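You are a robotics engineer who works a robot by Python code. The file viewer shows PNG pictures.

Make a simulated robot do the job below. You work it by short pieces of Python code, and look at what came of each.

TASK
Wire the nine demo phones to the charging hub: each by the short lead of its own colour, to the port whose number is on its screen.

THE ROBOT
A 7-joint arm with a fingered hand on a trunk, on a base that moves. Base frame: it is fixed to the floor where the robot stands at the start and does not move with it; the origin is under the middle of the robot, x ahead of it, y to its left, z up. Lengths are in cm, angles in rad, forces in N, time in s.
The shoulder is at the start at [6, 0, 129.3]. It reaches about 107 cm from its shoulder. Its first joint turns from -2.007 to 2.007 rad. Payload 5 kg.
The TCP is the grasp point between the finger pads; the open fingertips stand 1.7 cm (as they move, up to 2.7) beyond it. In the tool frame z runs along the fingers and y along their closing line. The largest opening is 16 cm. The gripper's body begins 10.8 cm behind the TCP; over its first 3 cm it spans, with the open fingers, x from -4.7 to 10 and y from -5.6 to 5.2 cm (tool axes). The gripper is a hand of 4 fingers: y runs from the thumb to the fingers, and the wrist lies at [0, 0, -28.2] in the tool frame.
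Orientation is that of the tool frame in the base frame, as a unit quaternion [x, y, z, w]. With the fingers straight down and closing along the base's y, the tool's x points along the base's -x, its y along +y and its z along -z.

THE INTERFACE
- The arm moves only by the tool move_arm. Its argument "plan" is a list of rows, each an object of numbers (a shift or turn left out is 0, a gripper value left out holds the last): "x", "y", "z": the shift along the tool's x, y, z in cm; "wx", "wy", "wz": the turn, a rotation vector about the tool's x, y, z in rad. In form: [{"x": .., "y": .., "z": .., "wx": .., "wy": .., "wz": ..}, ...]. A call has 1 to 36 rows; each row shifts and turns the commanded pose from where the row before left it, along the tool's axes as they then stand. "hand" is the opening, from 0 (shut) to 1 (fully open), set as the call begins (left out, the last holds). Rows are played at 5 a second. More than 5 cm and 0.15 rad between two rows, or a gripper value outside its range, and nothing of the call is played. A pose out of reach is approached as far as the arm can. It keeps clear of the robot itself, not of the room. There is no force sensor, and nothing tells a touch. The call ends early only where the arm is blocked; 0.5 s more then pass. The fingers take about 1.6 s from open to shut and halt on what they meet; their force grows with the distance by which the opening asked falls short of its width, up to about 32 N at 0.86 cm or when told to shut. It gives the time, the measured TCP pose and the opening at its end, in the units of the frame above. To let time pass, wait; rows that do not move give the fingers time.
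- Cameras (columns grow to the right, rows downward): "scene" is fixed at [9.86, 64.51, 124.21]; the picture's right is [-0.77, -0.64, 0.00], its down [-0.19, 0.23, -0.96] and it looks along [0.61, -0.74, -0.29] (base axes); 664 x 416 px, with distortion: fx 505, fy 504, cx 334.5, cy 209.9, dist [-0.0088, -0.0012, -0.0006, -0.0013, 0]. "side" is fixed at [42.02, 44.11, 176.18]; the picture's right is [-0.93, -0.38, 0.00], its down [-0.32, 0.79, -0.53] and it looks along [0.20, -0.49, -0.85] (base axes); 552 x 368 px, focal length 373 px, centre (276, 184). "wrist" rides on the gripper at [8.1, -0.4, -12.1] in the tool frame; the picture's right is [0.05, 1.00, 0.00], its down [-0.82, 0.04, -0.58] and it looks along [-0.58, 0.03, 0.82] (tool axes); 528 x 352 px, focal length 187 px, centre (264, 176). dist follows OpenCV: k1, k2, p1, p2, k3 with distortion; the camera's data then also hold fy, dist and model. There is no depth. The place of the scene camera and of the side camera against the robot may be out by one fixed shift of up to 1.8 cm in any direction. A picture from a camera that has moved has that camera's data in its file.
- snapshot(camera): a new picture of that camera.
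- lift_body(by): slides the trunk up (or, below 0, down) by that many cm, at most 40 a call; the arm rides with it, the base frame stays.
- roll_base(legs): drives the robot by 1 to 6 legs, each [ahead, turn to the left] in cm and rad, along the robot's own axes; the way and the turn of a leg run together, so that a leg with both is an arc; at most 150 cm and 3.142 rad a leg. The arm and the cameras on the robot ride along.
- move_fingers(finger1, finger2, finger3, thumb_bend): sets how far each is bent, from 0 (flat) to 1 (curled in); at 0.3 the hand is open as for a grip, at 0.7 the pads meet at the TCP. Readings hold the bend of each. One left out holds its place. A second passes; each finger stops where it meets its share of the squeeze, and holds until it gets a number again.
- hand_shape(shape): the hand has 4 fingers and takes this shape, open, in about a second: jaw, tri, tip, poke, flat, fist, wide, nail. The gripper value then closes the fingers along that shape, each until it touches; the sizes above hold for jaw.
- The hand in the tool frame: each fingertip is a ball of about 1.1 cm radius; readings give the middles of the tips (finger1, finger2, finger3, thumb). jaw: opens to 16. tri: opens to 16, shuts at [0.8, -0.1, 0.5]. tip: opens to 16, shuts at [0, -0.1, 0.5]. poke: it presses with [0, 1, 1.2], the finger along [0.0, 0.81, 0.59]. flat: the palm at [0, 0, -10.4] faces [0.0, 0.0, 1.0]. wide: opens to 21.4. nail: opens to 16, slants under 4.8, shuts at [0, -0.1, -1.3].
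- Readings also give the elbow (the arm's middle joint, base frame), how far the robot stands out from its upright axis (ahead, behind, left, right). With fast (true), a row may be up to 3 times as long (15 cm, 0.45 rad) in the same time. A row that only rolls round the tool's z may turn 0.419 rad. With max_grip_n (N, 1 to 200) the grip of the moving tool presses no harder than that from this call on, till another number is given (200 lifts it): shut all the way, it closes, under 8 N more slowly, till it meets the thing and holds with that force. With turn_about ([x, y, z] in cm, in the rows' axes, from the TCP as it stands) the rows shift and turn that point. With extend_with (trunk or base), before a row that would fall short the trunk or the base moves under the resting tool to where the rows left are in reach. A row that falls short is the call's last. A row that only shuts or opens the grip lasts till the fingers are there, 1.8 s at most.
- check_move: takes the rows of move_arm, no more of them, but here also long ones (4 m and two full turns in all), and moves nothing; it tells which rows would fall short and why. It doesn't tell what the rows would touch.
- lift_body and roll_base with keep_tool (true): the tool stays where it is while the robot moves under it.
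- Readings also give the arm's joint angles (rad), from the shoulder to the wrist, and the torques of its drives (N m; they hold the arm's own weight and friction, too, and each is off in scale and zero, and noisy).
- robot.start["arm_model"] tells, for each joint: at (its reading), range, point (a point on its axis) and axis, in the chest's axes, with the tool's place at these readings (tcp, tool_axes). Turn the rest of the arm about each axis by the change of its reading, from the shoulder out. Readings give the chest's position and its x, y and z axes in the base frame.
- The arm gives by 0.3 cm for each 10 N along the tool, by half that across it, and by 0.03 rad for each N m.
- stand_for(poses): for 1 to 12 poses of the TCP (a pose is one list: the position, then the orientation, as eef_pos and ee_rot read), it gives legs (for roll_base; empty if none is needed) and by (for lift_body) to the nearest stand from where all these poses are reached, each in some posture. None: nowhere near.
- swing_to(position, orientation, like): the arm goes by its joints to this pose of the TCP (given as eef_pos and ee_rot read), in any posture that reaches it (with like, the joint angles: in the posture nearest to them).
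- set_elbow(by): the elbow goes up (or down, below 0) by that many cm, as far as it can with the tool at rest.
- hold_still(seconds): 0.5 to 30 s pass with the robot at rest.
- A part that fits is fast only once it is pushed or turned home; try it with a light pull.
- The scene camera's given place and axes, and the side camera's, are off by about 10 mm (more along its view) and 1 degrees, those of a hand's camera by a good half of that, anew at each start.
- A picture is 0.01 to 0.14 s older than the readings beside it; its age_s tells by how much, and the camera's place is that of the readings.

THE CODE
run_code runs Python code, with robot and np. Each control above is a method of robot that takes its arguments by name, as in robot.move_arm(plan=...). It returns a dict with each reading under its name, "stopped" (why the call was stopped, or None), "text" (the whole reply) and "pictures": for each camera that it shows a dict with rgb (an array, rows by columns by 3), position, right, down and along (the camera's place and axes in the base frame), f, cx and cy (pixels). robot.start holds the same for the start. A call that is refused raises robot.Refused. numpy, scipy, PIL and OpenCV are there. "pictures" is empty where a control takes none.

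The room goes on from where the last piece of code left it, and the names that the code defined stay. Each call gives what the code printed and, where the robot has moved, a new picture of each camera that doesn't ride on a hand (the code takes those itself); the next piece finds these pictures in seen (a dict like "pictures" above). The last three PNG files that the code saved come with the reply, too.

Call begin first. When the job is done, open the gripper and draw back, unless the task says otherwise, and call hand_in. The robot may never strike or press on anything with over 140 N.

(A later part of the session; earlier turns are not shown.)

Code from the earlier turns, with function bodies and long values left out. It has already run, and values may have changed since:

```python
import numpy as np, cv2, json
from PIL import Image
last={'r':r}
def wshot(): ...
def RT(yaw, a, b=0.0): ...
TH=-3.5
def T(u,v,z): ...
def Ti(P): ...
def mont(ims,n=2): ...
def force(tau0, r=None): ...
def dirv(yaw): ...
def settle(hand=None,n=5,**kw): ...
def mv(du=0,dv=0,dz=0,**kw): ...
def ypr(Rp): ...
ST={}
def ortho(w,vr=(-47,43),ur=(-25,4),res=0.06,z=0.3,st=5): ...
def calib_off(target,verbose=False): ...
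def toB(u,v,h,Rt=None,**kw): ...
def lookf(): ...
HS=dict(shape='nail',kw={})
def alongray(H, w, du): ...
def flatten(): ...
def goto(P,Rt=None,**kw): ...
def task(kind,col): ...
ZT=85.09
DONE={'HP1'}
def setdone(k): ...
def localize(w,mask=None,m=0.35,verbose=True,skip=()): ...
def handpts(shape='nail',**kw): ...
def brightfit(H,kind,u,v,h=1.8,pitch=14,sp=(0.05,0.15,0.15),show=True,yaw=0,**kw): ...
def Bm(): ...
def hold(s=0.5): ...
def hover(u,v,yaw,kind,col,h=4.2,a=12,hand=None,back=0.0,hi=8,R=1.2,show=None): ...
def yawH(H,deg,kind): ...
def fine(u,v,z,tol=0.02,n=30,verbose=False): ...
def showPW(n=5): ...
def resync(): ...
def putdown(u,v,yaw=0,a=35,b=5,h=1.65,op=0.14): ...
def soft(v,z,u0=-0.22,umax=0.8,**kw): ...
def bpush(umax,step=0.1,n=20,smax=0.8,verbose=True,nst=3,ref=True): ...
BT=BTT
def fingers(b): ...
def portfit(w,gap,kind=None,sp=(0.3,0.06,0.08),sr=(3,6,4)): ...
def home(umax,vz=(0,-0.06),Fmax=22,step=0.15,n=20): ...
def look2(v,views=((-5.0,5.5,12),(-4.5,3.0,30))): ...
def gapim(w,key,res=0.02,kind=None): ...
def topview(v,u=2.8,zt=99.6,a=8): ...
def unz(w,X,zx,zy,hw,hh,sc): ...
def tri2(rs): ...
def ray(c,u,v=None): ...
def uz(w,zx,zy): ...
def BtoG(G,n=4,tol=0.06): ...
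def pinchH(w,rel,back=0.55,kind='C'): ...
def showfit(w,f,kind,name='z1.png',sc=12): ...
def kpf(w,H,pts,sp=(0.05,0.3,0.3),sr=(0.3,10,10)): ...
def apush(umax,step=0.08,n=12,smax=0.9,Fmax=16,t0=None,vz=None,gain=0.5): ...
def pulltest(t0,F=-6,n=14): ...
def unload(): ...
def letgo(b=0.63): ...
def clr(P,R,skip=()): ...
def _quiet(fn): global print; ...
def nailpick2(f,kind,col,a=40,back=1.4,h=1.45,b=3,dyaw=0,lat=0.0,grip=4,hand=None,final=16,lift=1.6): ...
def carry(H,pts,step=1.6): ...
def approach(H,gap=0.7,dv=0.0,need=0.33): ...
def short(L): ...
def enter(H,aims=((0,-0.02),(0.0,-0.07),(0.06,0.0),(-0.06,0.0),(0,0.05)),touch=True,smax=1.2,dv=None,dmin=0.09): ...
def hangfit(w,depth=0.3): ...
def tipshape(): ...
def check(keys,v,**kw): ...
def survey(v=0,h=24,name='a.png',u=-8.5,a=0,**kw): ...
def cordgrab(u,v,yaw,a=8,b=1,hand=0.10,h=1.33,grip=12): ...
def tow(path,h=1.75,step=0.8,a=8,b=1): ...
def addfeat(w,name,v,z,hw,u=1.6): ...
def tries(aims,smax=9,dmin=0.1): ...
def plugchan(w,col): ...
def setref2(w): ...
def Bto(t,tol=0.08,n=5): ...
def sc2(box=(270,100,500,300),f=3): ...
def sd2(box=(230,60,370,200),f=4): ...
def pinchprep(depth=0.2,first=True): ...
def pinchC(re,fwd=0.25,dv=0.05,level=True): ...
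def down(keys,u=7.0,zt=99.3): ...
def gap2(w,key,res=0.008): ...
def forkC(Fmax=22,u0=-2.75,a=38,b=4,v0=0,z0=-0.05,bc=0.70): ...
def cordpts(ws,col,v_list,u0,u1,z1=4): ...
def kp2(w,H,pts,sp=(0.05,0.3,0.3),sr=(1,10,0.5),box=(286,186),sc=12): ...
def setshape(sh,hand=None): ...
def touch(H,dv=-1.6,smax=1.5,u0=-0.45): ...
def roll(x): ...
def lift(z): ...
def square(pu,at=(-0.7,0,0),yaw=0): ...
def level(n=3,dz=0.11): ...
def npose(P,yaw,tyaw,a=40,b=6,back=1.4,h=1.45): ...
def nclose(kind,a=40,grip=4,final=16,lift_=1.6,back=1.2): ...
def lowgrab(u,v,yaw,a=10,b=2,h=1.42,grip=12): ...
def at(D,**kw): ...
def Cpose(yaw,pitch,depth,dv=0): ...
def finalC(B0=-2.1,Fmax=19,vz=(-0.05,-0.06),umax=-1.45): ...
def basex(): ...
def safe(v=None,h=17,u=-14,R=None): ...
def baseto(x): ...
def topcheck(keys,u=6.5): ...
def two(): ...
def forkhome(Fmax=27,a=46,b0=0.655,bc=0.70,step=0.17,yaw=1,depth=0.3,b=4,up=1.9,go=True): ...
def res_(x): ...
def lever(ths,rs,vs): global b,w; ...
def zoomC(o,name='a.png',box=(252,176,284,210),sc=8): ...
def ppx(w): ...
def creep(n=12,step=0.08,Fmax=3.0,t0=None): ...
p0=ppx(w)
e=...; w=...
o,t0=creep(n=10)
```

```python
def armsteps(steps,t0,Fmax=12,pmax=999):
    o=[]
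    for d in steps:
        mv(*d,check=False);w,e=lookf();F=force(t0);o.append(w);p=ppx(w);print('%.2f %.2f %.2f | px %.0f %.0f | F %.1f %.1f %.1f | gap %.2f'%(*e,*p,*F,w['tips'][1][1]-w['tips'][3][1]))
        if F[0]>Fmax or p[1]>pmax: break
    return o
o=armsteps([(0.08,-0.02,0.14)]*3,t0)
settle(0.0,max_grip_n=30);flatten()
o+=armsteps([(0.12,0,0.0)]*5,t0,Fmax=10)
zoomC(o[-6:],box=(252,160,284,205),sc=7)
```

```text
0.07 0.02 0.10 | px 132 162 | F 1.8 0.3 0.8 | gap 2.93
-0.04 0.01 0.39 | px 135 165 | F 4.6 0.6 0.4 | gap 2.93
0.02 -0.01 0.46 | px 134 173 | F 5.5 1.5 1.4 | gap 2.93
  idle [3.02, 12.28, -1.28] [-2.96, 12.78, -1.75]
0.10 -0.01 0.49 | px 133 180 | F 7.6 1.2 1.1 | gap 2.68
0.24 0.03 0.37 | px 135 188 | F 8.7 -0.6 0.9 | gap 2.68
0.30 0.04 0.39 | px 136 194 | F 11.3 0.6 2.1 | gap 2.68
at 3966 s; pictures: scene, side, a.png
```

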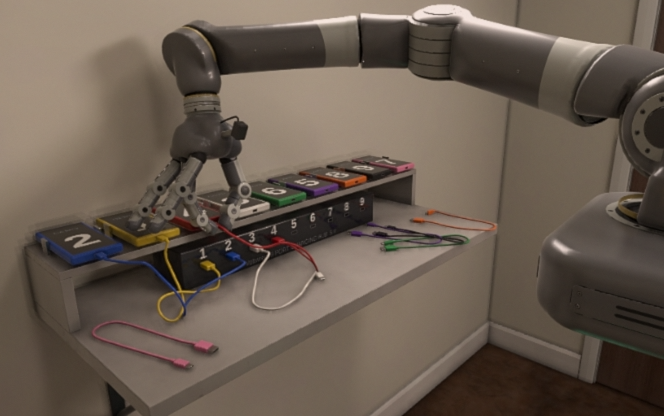

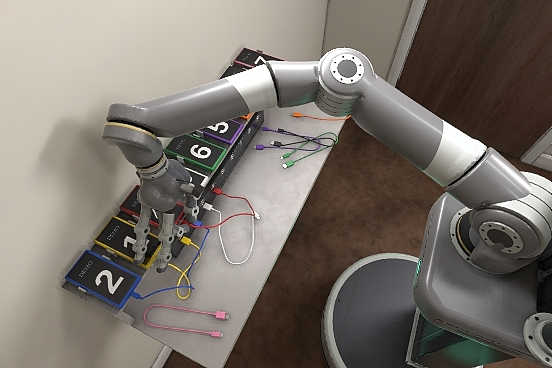

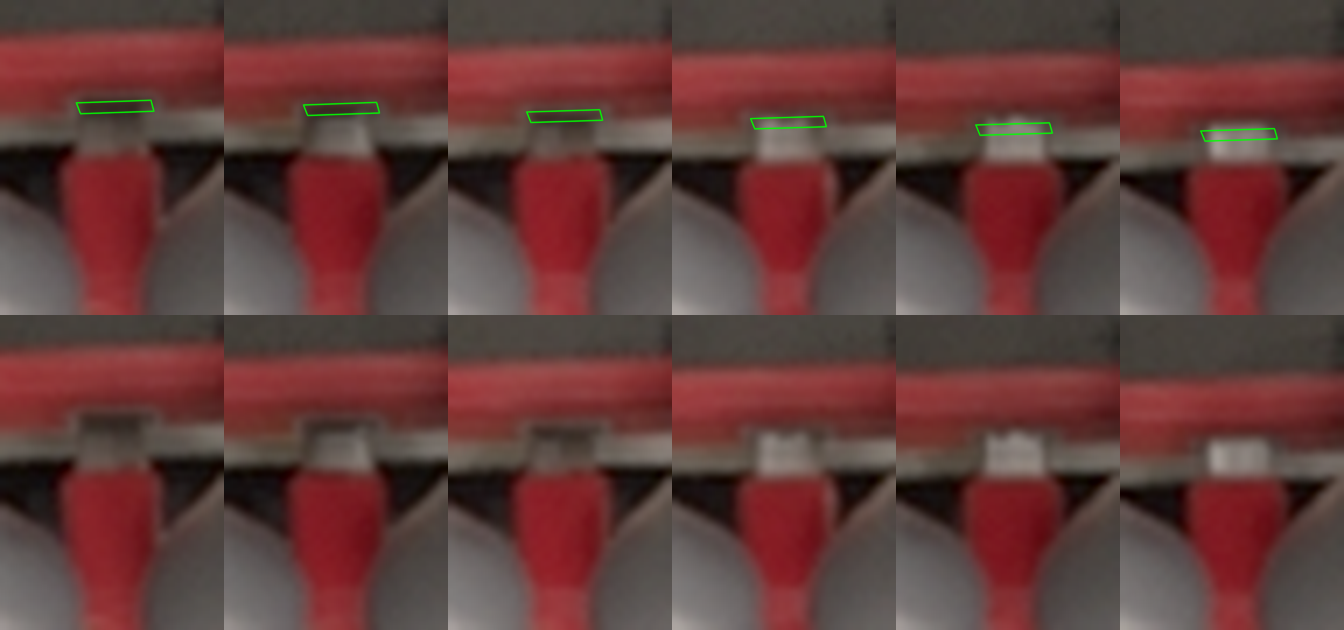

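```python
o=armsteps([(0.12,-0.02,0.0)]*7,t0,Fmax=17,pmax=238)
zoomC(o[-6:],box=(252,160,284,205),sc=7)
```

```text
0.36 0.01 0.44 | px 134 201 | F 12.3 0.1 2.0 | gap 2.68
0.40 0.02 0.46 | px 135 205 | F 13.2 0.1 2.7 | gap 2.68
0.59 -0.03 0.51 | px 130 224 | F 11.0 -1.1 2.3 | gap 2.68
0.73 -0.01 0.45 | px 131 234 | F 10.8 -0.2 2.2 | gap 2.68
0.75 0.00 0.49 | px 133 238 | F 14.0 0.7 1.1 | gap 2.68
0.85 0.03 0.41 | px 134 244 | F 14.6 0.1 1.5 | gap 2.68
at 3969 s; pictures: scene, side, a.png
```

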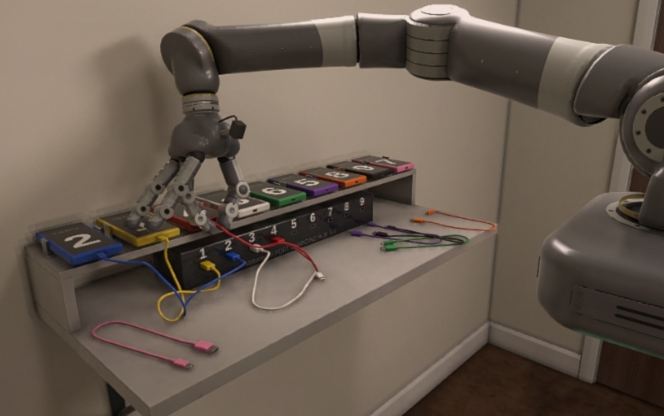

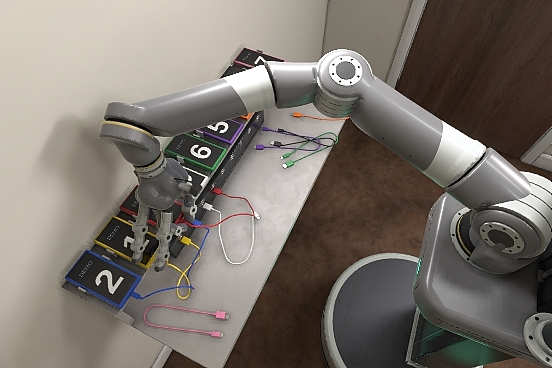

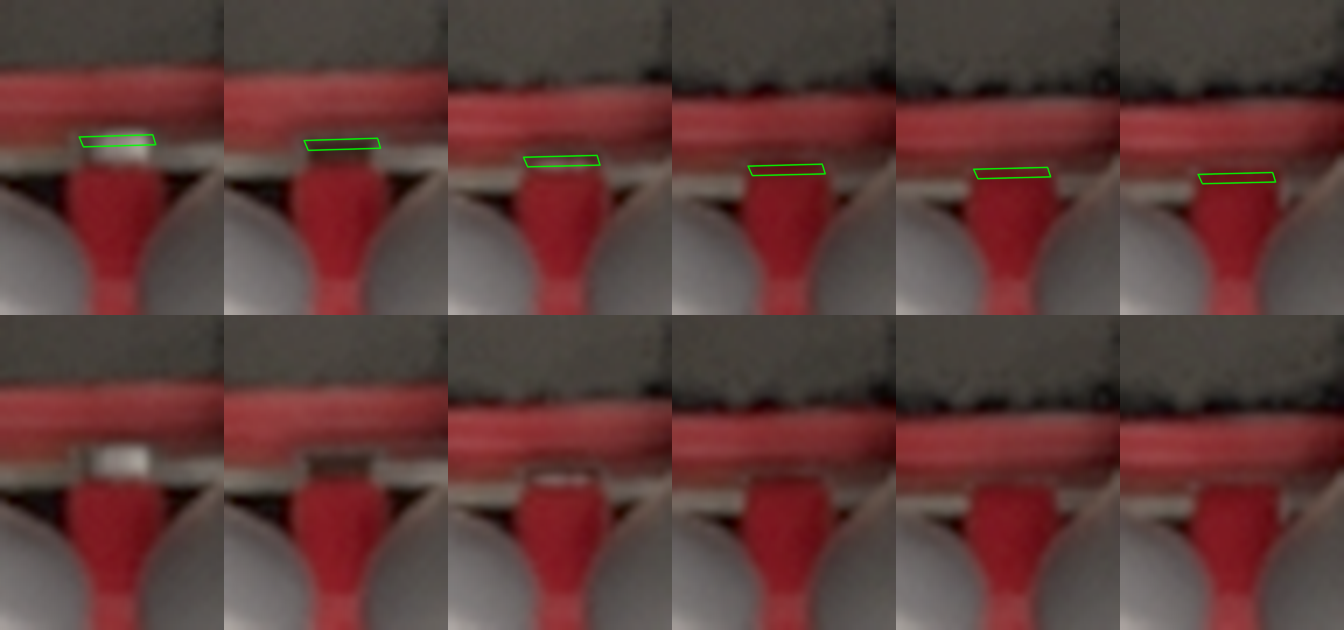

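```python
o=armsteps([(0.1,-0.02,0.0)]*2,t0,Fmax=17)
mv(-0.5,0,0,check=False,step=0.25);unload();settle(0.10,max_grip_n=32);flatten();mv(-0.2,0,1.6,check=False,step=0.6);hold();w=wshot();localize(w,verbose=False,skip=ST['skip'])
mv(-1,0,2,step=1);setdone('Pred')
down(['Pred'],u=6.5);Image.fromarray(gap2(ST['dv']['Pred'],'Pred')).save('z1.png')
safe(h=18,u=-10);baseto(0)
w=survey(v=2,h=21,u=-7,name='a.png',vr=(-22,26),res=0.04,st=2)
```

```text
0.95 0.02 0.53 | px 135 257 | F 13.1 -0.9 1.0 | gap 2.67
0.96 0.01 0.52 | px 134 257 | F 16.5 -0.6 0.9 | gap 2.67
  idle [2.97, 12.59, -1.65] [-3.04, 12.57, -1.53]
Pred ['Dyellow', 'Dwhite']
at 3987 s; pictures: scene, side, z1.png, a.png
```

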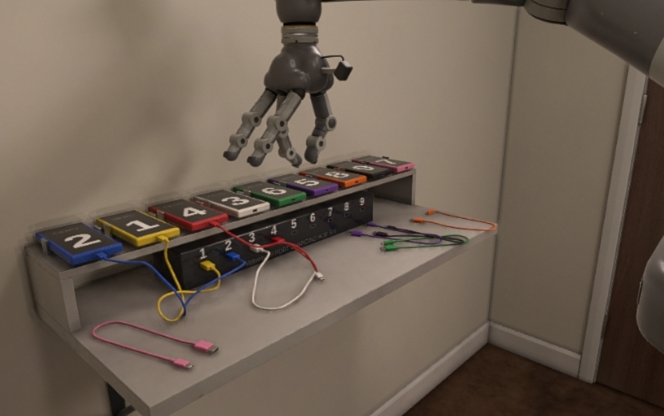

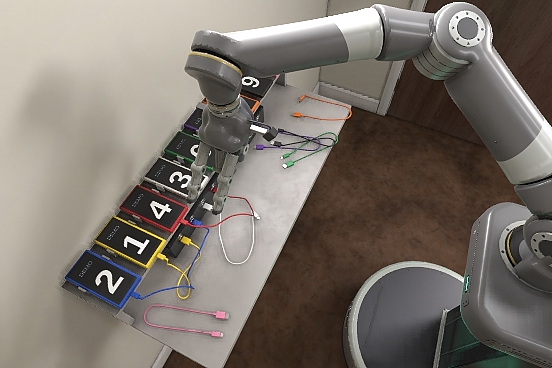

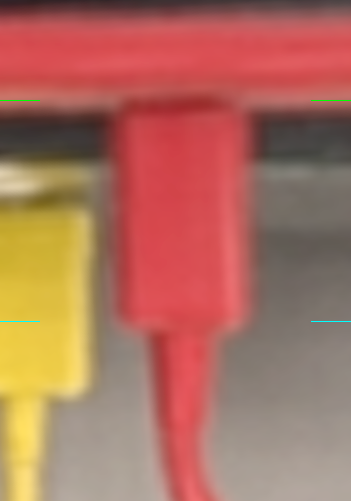

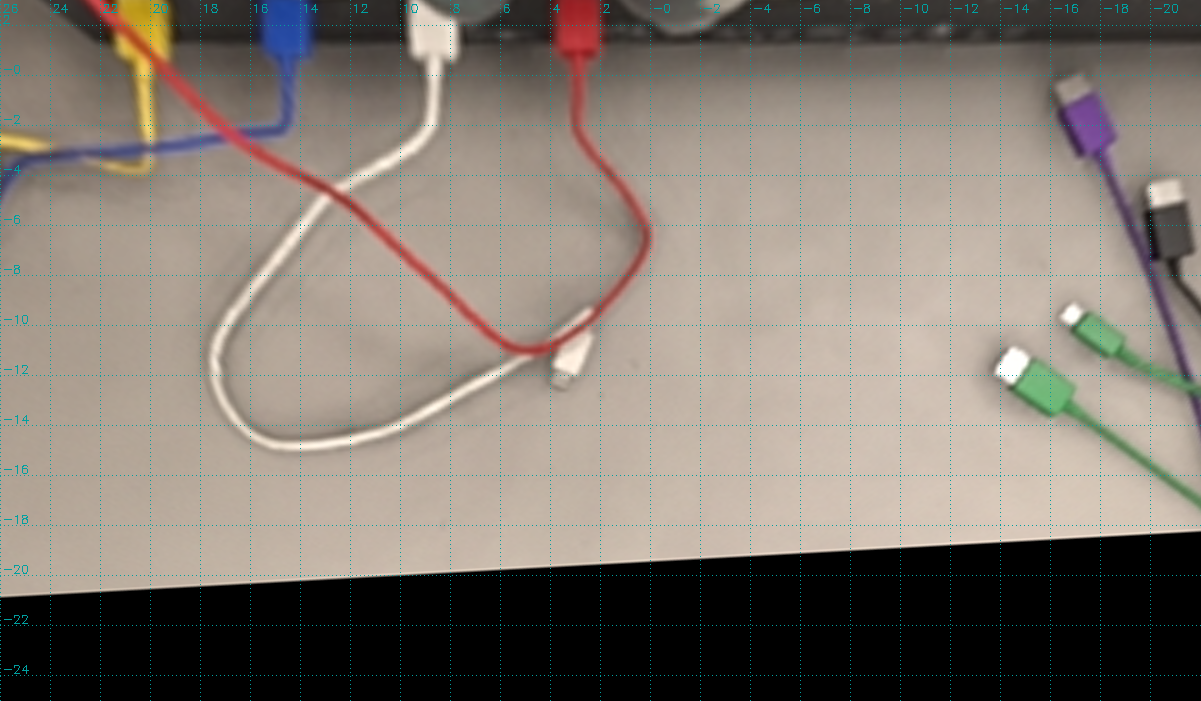

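```python
setshape('nail',0.10);flatten()
goto(T(-12,-24,ZT+17),RT(TH,0),step=3,pad=2);w=wshot();localize(w,verbose=False,skip=DONE)
Image.fromarray(ortho(w,vr=(-44,-10),ur=(-24,3),res=0.03,st=2)).save('a.png')
toB(-17,-25,7,RT(TH,5),step=2,pad=2);w=wshot();localize(w,verbose=False,skip=DONE)
Image.fromarray(ortho(w,vr=(-34,-17),ur=(-24,-9),res=0.018,st=2)).save('z1.png')
Image.fromarray(sc2((340,195,500,275),7)).save('z2.png')
```

```text
  idle [3.03, 12.43, -1.51] [-2.98, 12.44, -1.48]
at 4002 s; pictures: scene, side, a.png, z1.png, z2.png
```

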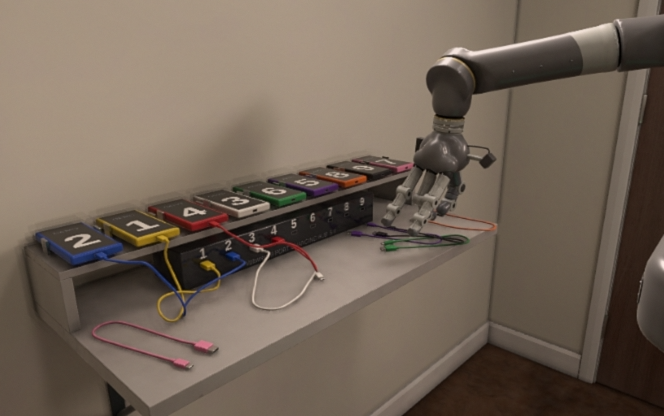

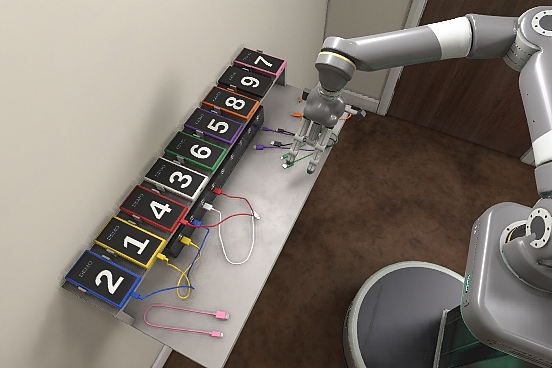

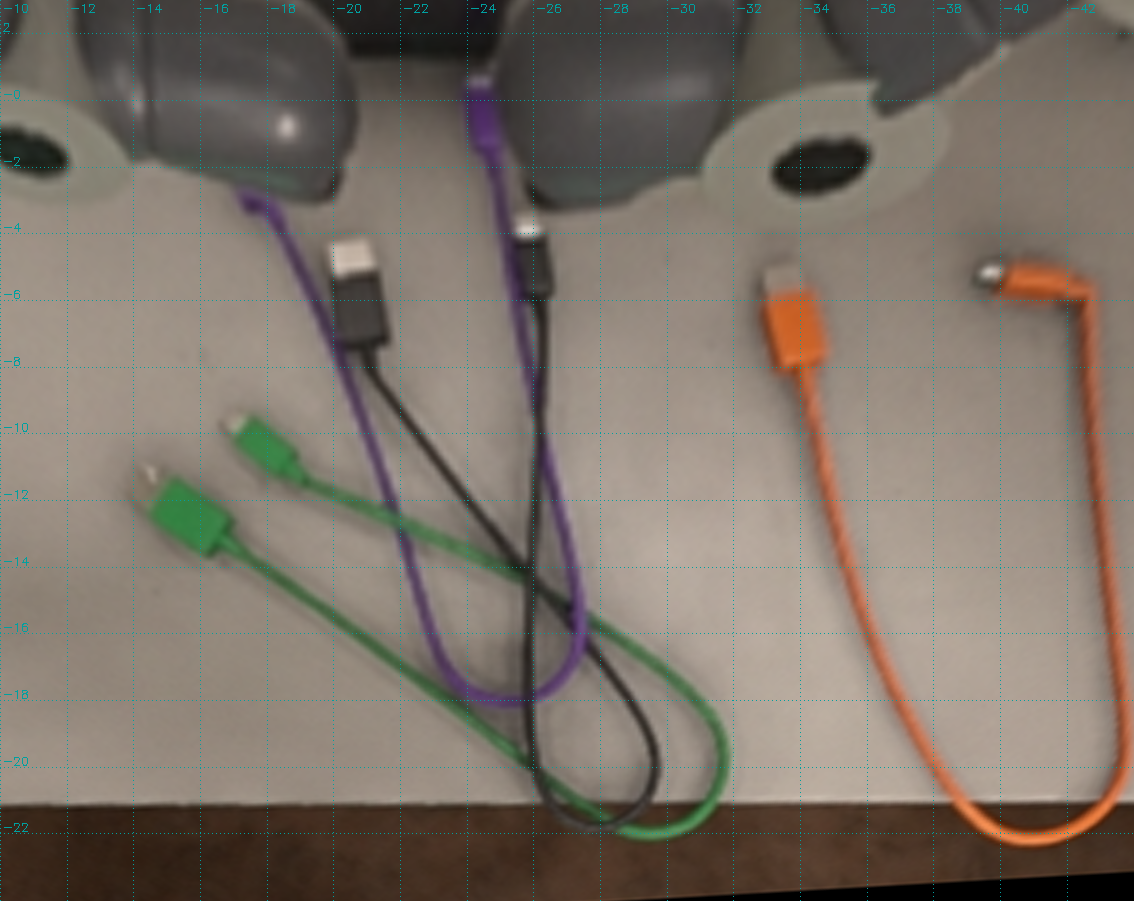

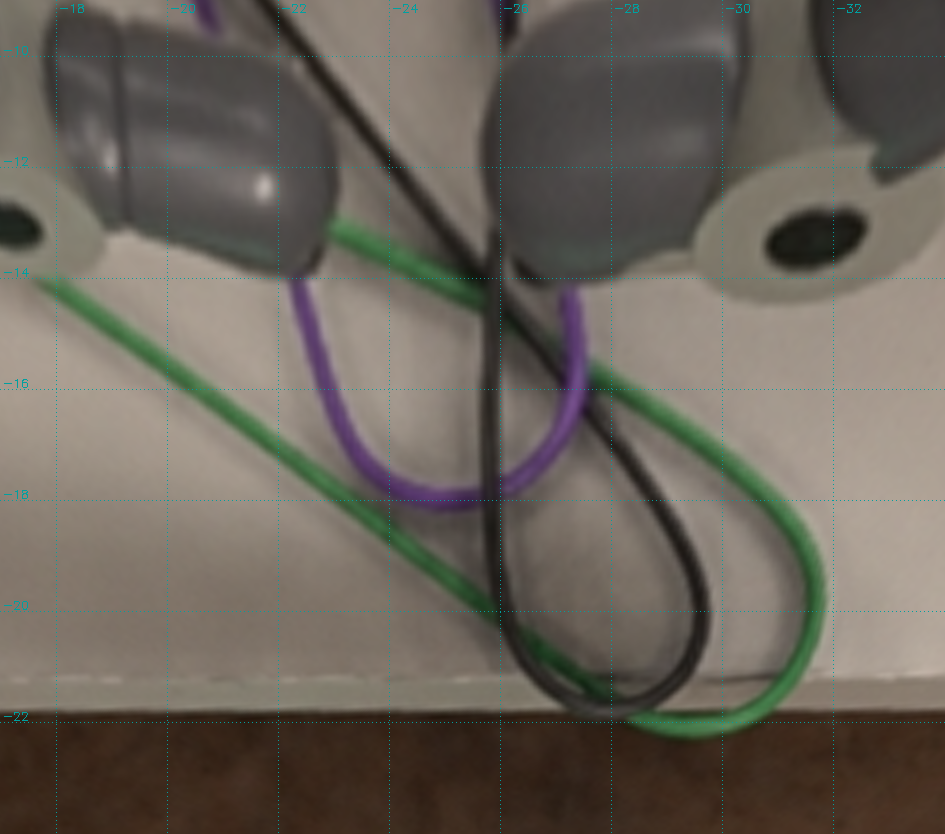

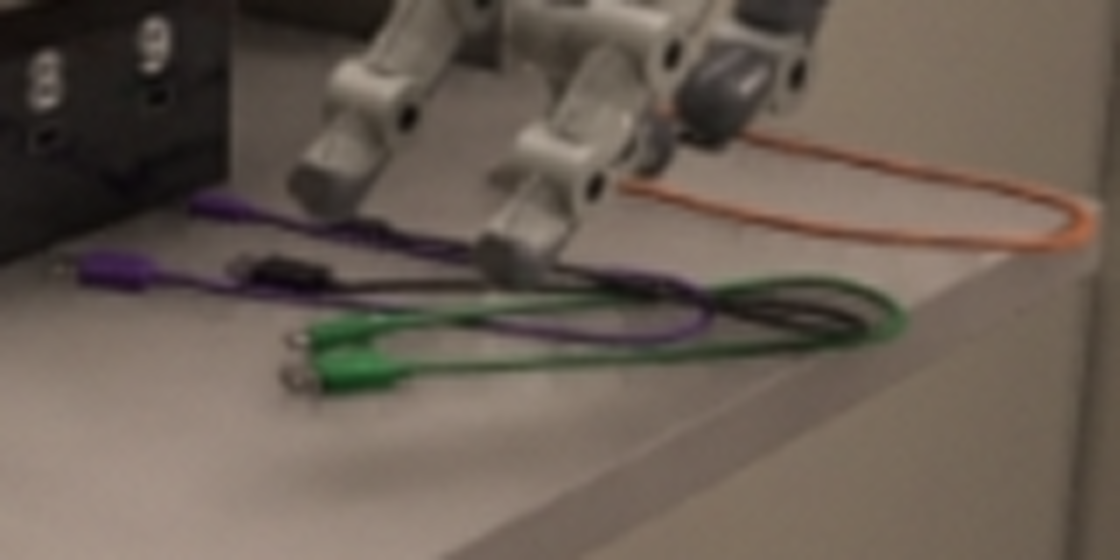

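```python
def footprint(w,B,R_,vr,ur,res=0.025,hmax=1.3):
    im=ortho(w,vr=vr,ur=ur,res=res,st=2).copy();L_=handpts(shape=HS['shape'],**HS['kw']);P=np.array(B)-R_.apply(BT);Q=Ti(P+R_.apply(np.array([l[1] for l in L_])))
    for l,q in zip(L_,Q):
        hb=q[2]-ZT-l[2]
        if hb<hmax:
            for lv,col in((0.35,(255,0,0)),(0.8,(255,255,0))):
                d=q[2]-ZT-lv
                if d<l[2]: cv2.circle(im,(int((vr[1]-q[1])/res),int((ur[1]-q[0])/res)),int(np.sqrt(l[2]**2-d*d)/res),col,1,cv2.LINE_AA)
            cv2.putText(im,'%.1f'%hb,(int((vr[1]-q[1])/res)-10,int((ur[1]-q[0])/res)+4),0,0.35,(0,255,255),1)
    return im
task('A','purple');toB(-10,-20,9,RT(TH+20,12),step=2)
w,f=hover(-2.1,-17.4,24,'A','purple',hand=0.1,show=True,back=2.2,a=20,h=4.5);flatten()
yaw=ypr(f[1])[0];R_=RT(TH+yaw,40,5);B=f[0]-1.4*dirv(yaw);B[2]=ZT+1.45;print(clr(B-R_.apply(BT),R_))
Image.fromarray(footprint(w,B,R_,(-28,-4),(-14,2))).save('a.png')
```

```text
hover [ -2.12 -17.58  85.47] [25.54  0.    0.  ] rms 0.24 n 49 dx [-0.   -0.    0.    0.   -0.    0.02]
  idle [3.02, 12.38, -1.39] [-2.99, 12.41, -1.41]
{'table/f1': -0.34}
at 4010 s; pictures: scene, side, z2.png, a.png
```

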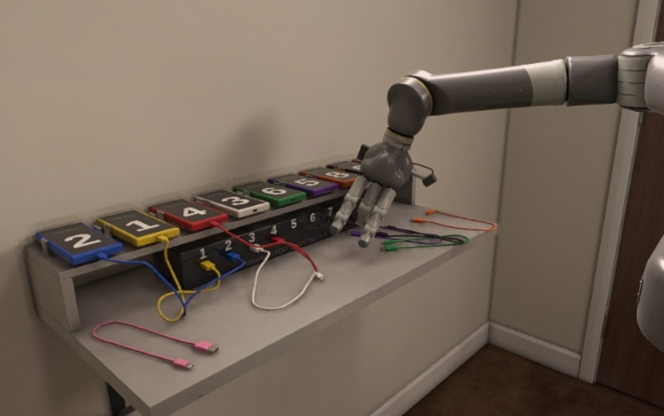

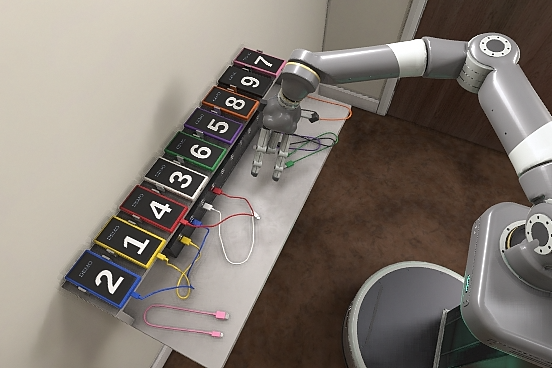

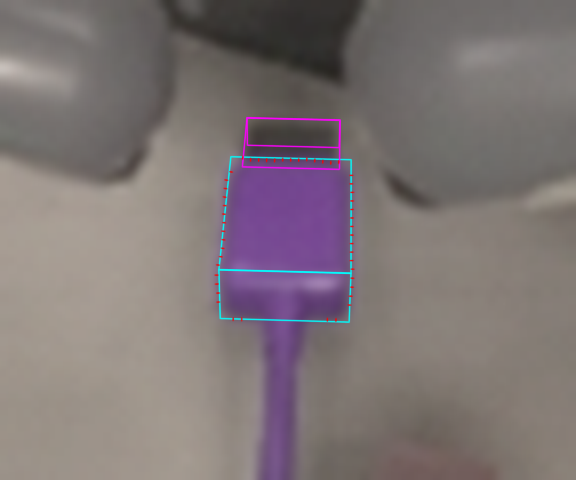

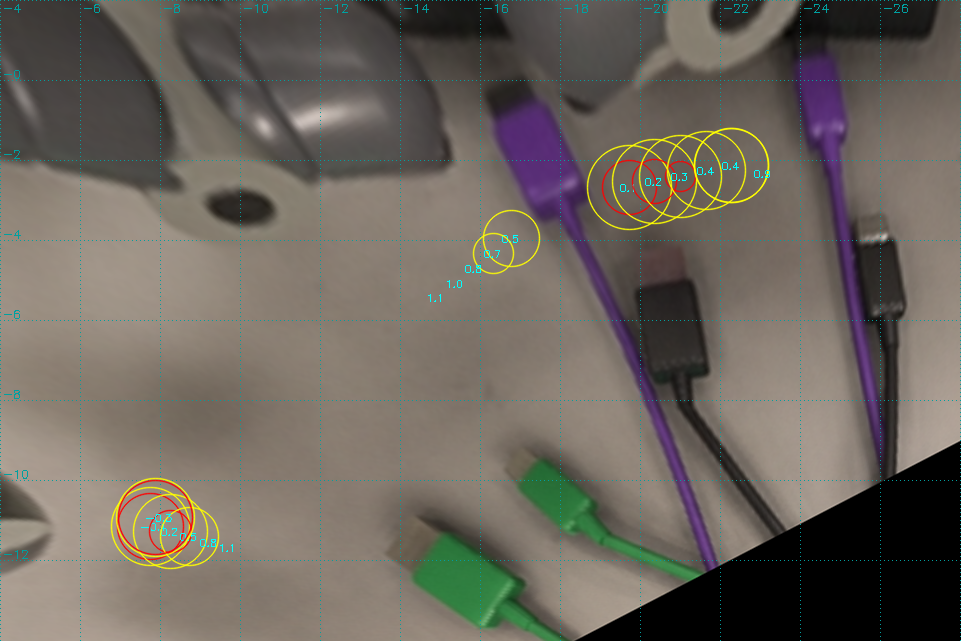

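```python
H=nailpick2(f,'A','purple',a=40,back=1.4,h=1.45,b=6,hand=0.1,final=16)
Image.fromarray(sc2((320,195,500,285),6)).save('z2.png')
```

```text
err [ 0.08  0.1  -0.76] k 6 Fz 0 n 48 0.56
  err [ 0.01  0.03 -0.05] k 7 Fz -0 n 48 0.27
  idle [3.01, 12.28, -1.33] [-3.0, 12.58, -1.62]
  gap 1.51 [-0.03  1.4  -1.12] [ 0.04 -1.71 -1.29]
at 4025 s; pictures: scene, side, a.png, z2.png
```

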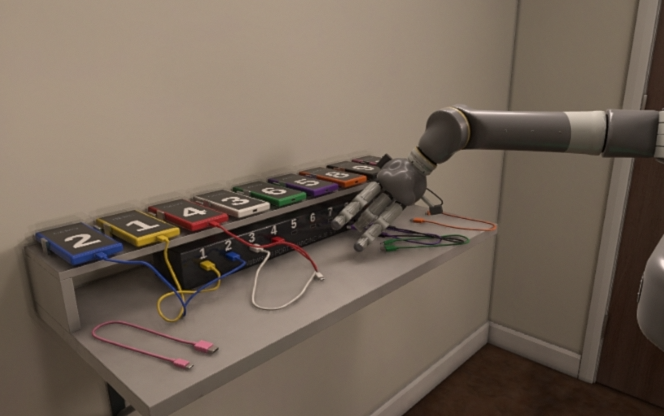

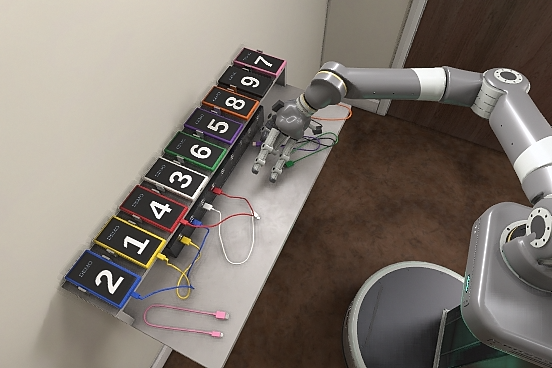

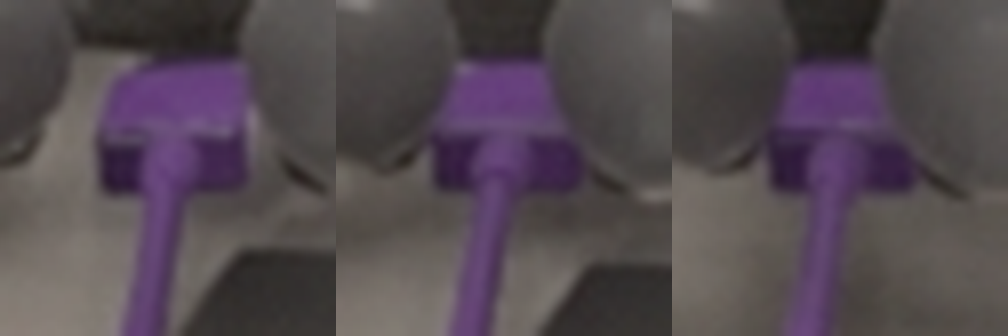

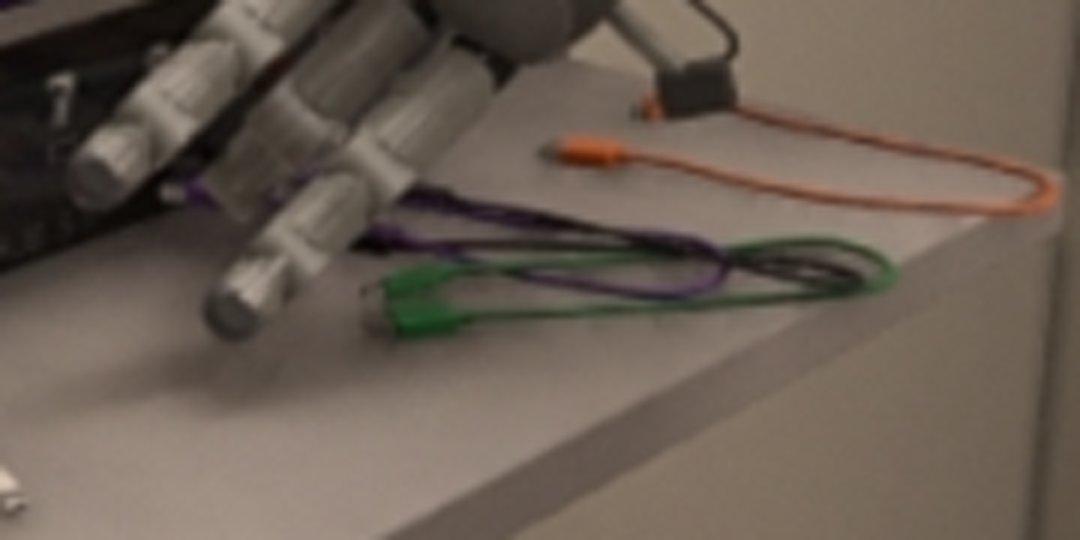

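```python
s=[]
def pile(): return np.hstack([sc2((310,160,510,280),3),sd2((230,90,370,210),3)])
for u,v,h,y in [(-5,-14,7,20),(-6,-11,13,15),(-6,-10,19,10)]:
    carry(H,[(u,v,h,y)],step=0.9);s.append(pile())
Image.fromarray(mont(s,1)).save('z2.png');print(last['r']['fingertips'])
```

```text
[[3.0, 12.23, -1.35], [-0.03, 1.4, -1.12], [-3.0, 12.58, -1.62], [0.04, -1.71, -1.29]]
at 4031 s; pictures: scene, side, z2.png
```

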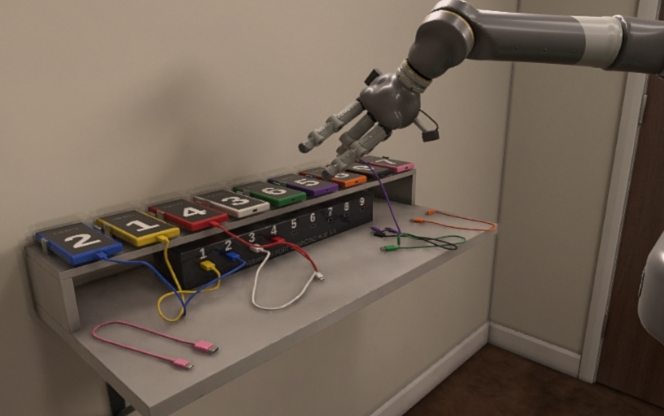

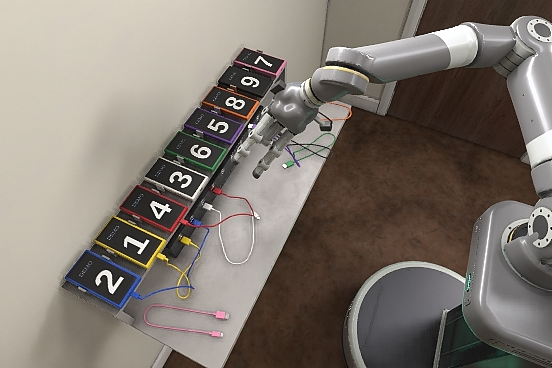

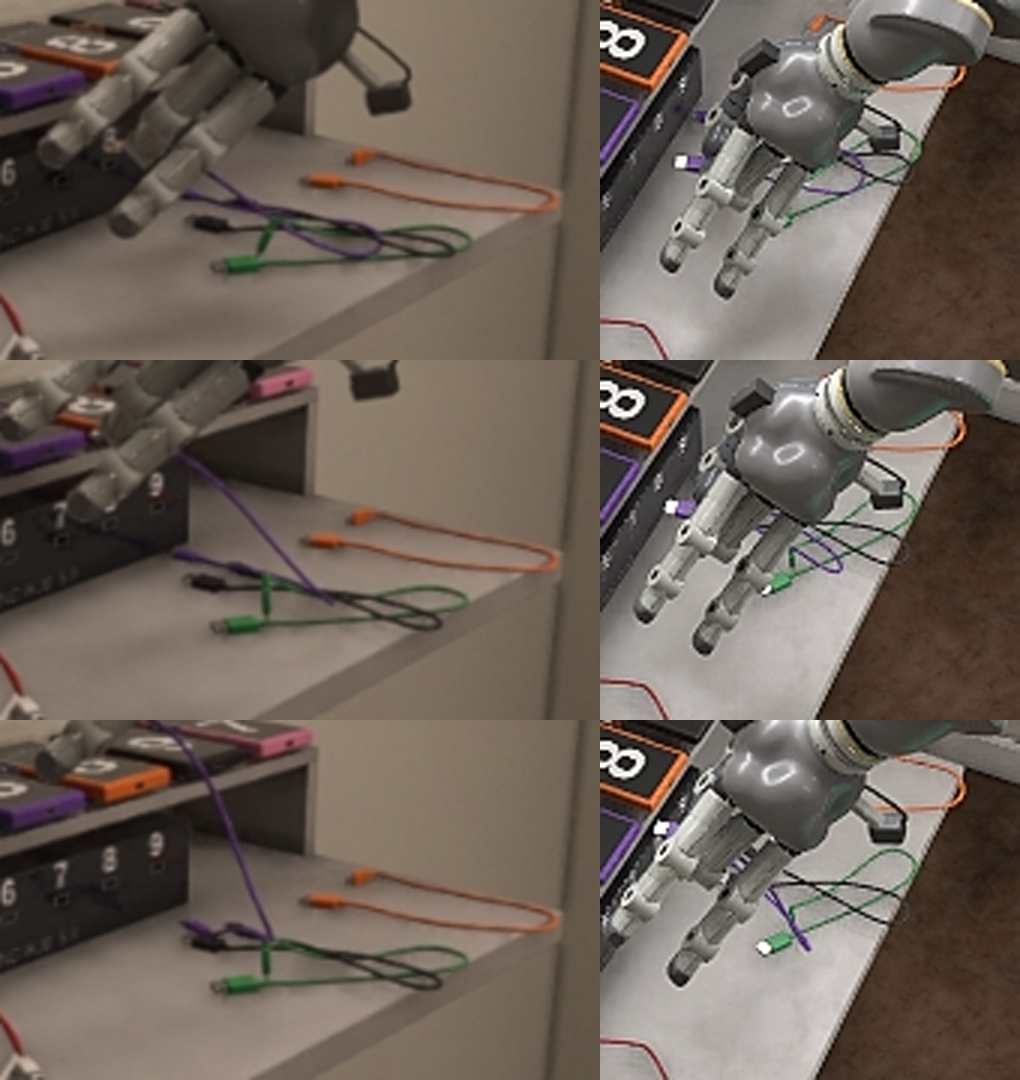

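```python
s=[]
for u,v,h,y in [(-6,-10,25,10),(-6,-10,31,5),(-6,-9,39,0)]:
    carry(H,[(u,v,h,y)],step=0.9);s.append(pile())
Image.fromarray(mont(s,1)).save('z2.png');print(last['r']['fingertips'])
```

```text
[[3.0, 12.23, -1.35], [-0.03, 1.4, -1.12], [-3.0, 12.58, -1.62], [0.04, -1.71, -1.29]]
at 4037 s; pictures: scene, side, z2.png
```

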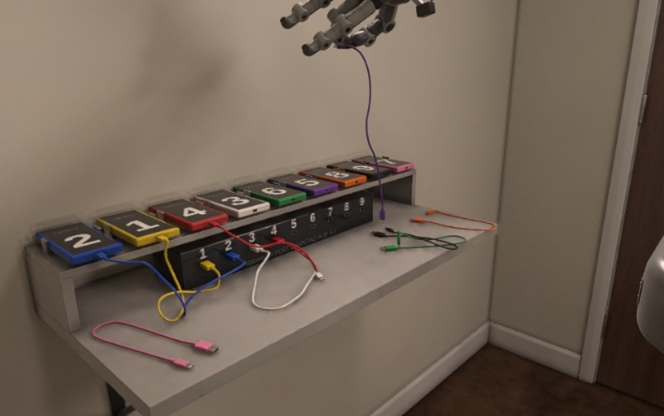

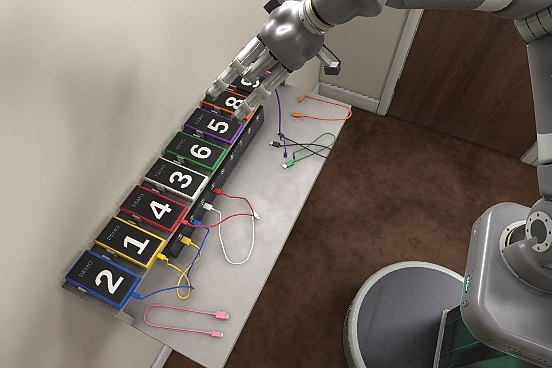

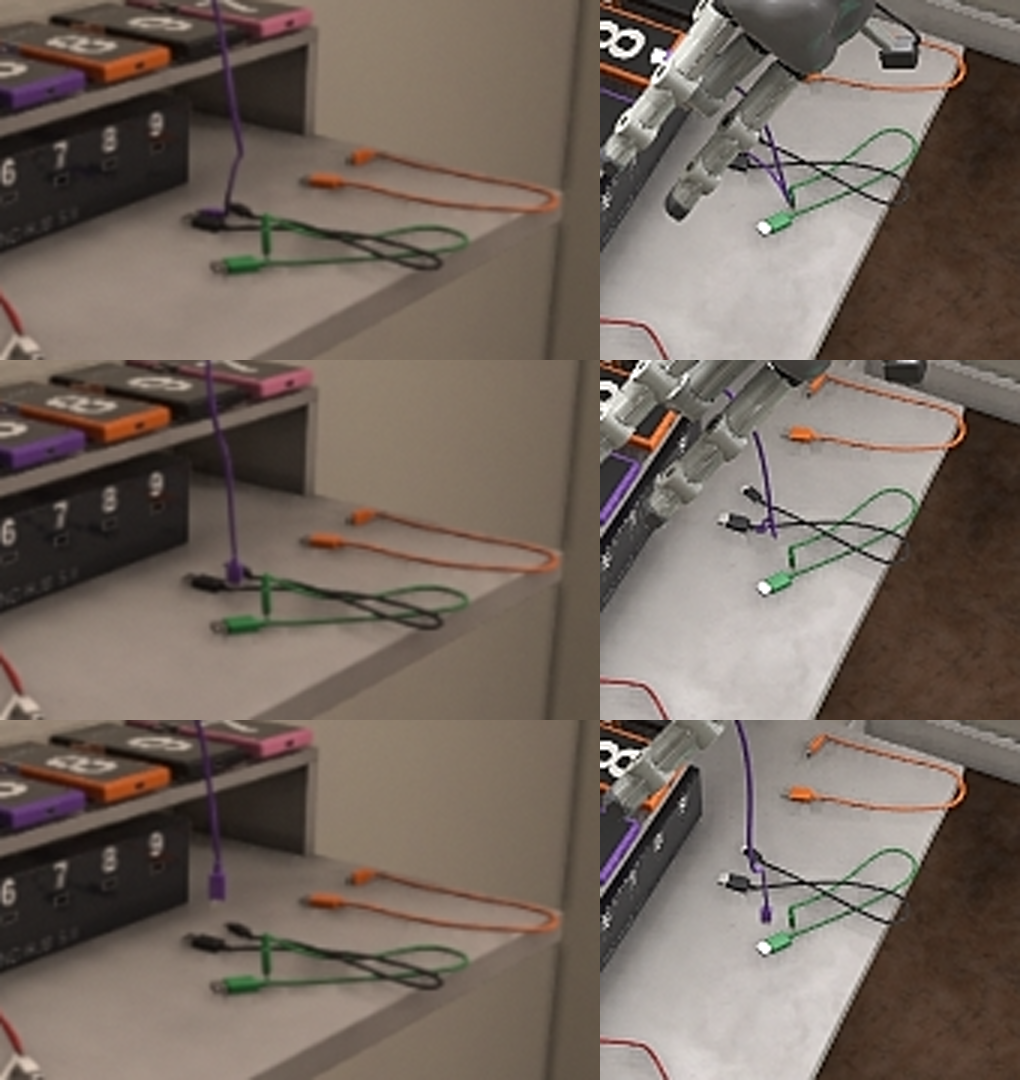

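```python
s=[]
def pile2(): return np.hstack([sc2((250,180,450,380),2),sd2((180,100,380,300),2)])
carry(H,[(-12,-3,39,0),(-21,0,38,0)],step=1.5);hold(2)
for u,v,h,y in [(-21,0,19,0),(-15,-1,12,0),(-9,-3,5,0)]:
    carry(H,[(u,v,h,y)],step=1.2);s.append(pile2())
calib_off(None)
H=brightfit(H,'A',-7.5,-7.0,h=2.6,pitch=12,sp=(0.05,0.2,0.15),sr=(5,4,6));wb=ST['wb'];s.append(pile2());print(H[0],ypr(RT(TH,40)*H[1]))
Image.fromarray(mont(s,2)).save('z2.png')
```

```text
edges {'left': (0.14, 6), 'right': (0.78, 3), 'botL': (0.01, 3), 'botR': (0.03, 3), 'rearL': (0.03, 2), 'rearR': (0.52, 3), 'tip': (-0.0, 6), 'shL': (0.0, 2)}
 [-7.45 -7.15 87.77] [ -1.7  -10.66  -1.18] rms 0.39 n 28 dx [ 0.01 -0.09  0.02 -1.02 -1.57 -1.81]
[-0.33 -0.14  0.51] [-1.77  1.62 -1.99]
at 4055 s; pictures: scene, side, z1.png, z2.png
```

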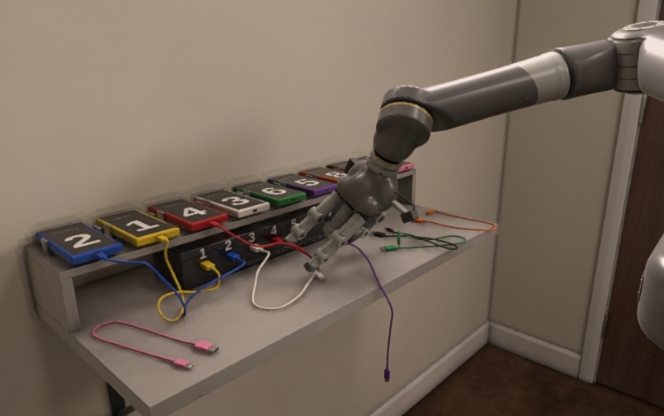

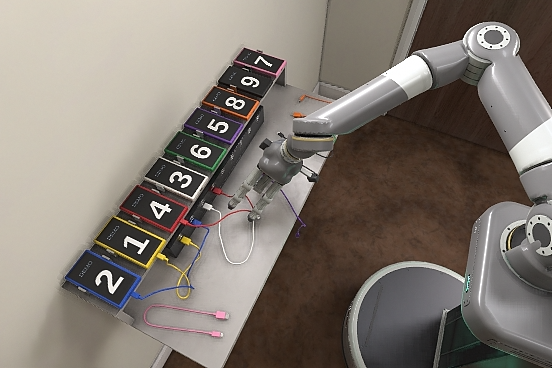

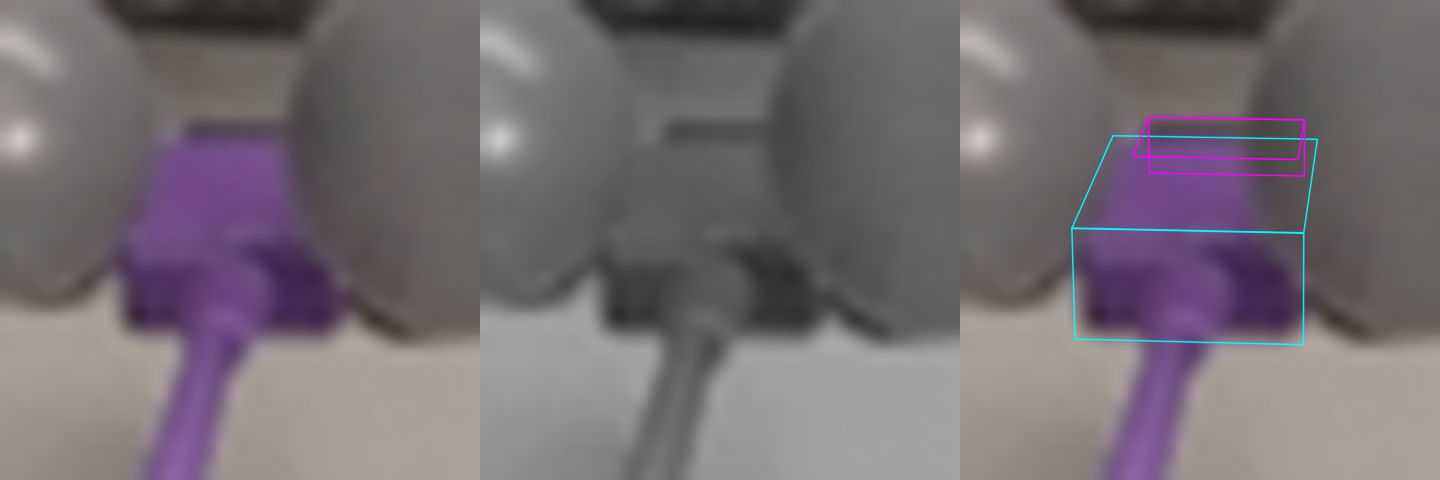

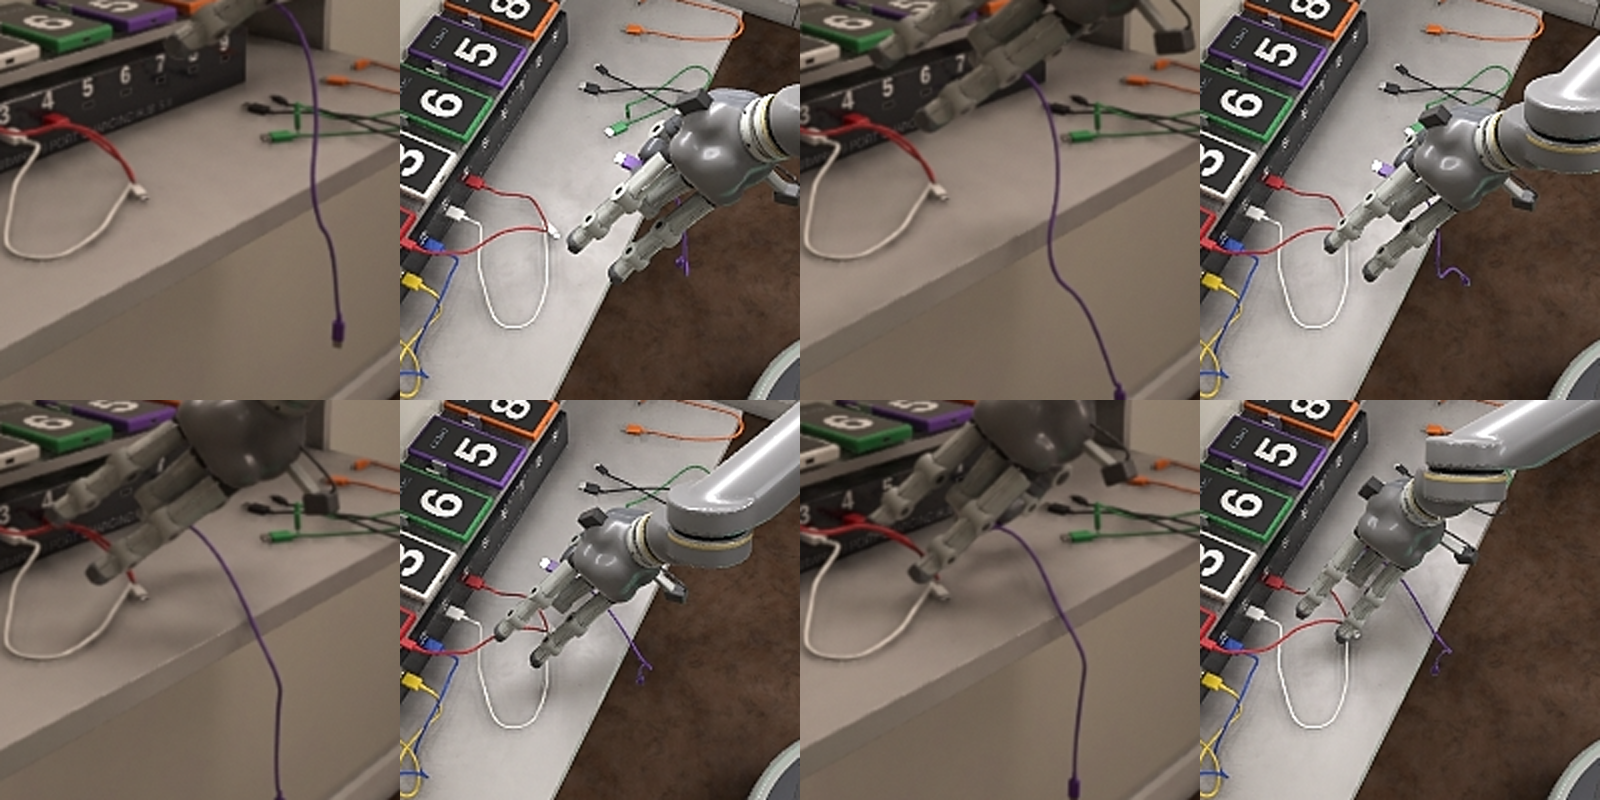

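```python
H=alongray(yawH(H,0.6,'A'),wb,0.11);carry(H,[(-7,-5,5.5,0),(-4.2,-4.1,5.5,0)],step=1)
why,d0=touch(H);print(why,d0)
Image.fromarray(sc2((200,190,400,320),5)).save('z2.png')
if why=='stall' and abs(d0)<0.3:
    ST['H']=H=alongray(H,wb,-d0);square(1,yaw=0.5)
    res=tries([(0,-0.04),(0.05,-0.04),(-0.05,-0.04),(0,0.03),(0,-0.1)],smax=1.5,dmin=0.05);print(res)
```

```text
tool b,a,yaw [ 2.4 38.4  0.4] pitch 0 {'hub/f3': 0.56, 'plug HP4/f2': 0.59}
  at [-0.86 -1.66  0.01] 8 [-0.4 -0.2  0.1]
  fine M [-0.55 -1.68  0.03]
  flat stall -0.47 -0.38 -0.30 -0.15 -0.14 -0.05 -0.03 -0.02 | v,z -1.68 0.04 -> -1.56 0.03 | slip -0.4 -0.0
   {}
stall -0.020832458941522303
  sq [-0.63 -0.12  0.02] [0.5 1.1 0. ] {}
  fine Mmmrmmmmmmmmmm [-0.32 -0.04 -0.03]
  port stall -0.23 -0.13 -0.05 0.04 0.08 0.11 0.13 0.14 0.15 | v,z -0.04 -0.01 -> 0.02 -0.03 | slip -0.2 -0.0
in
at 4090 s; pictures: scene, side, z2.png, a.png
```

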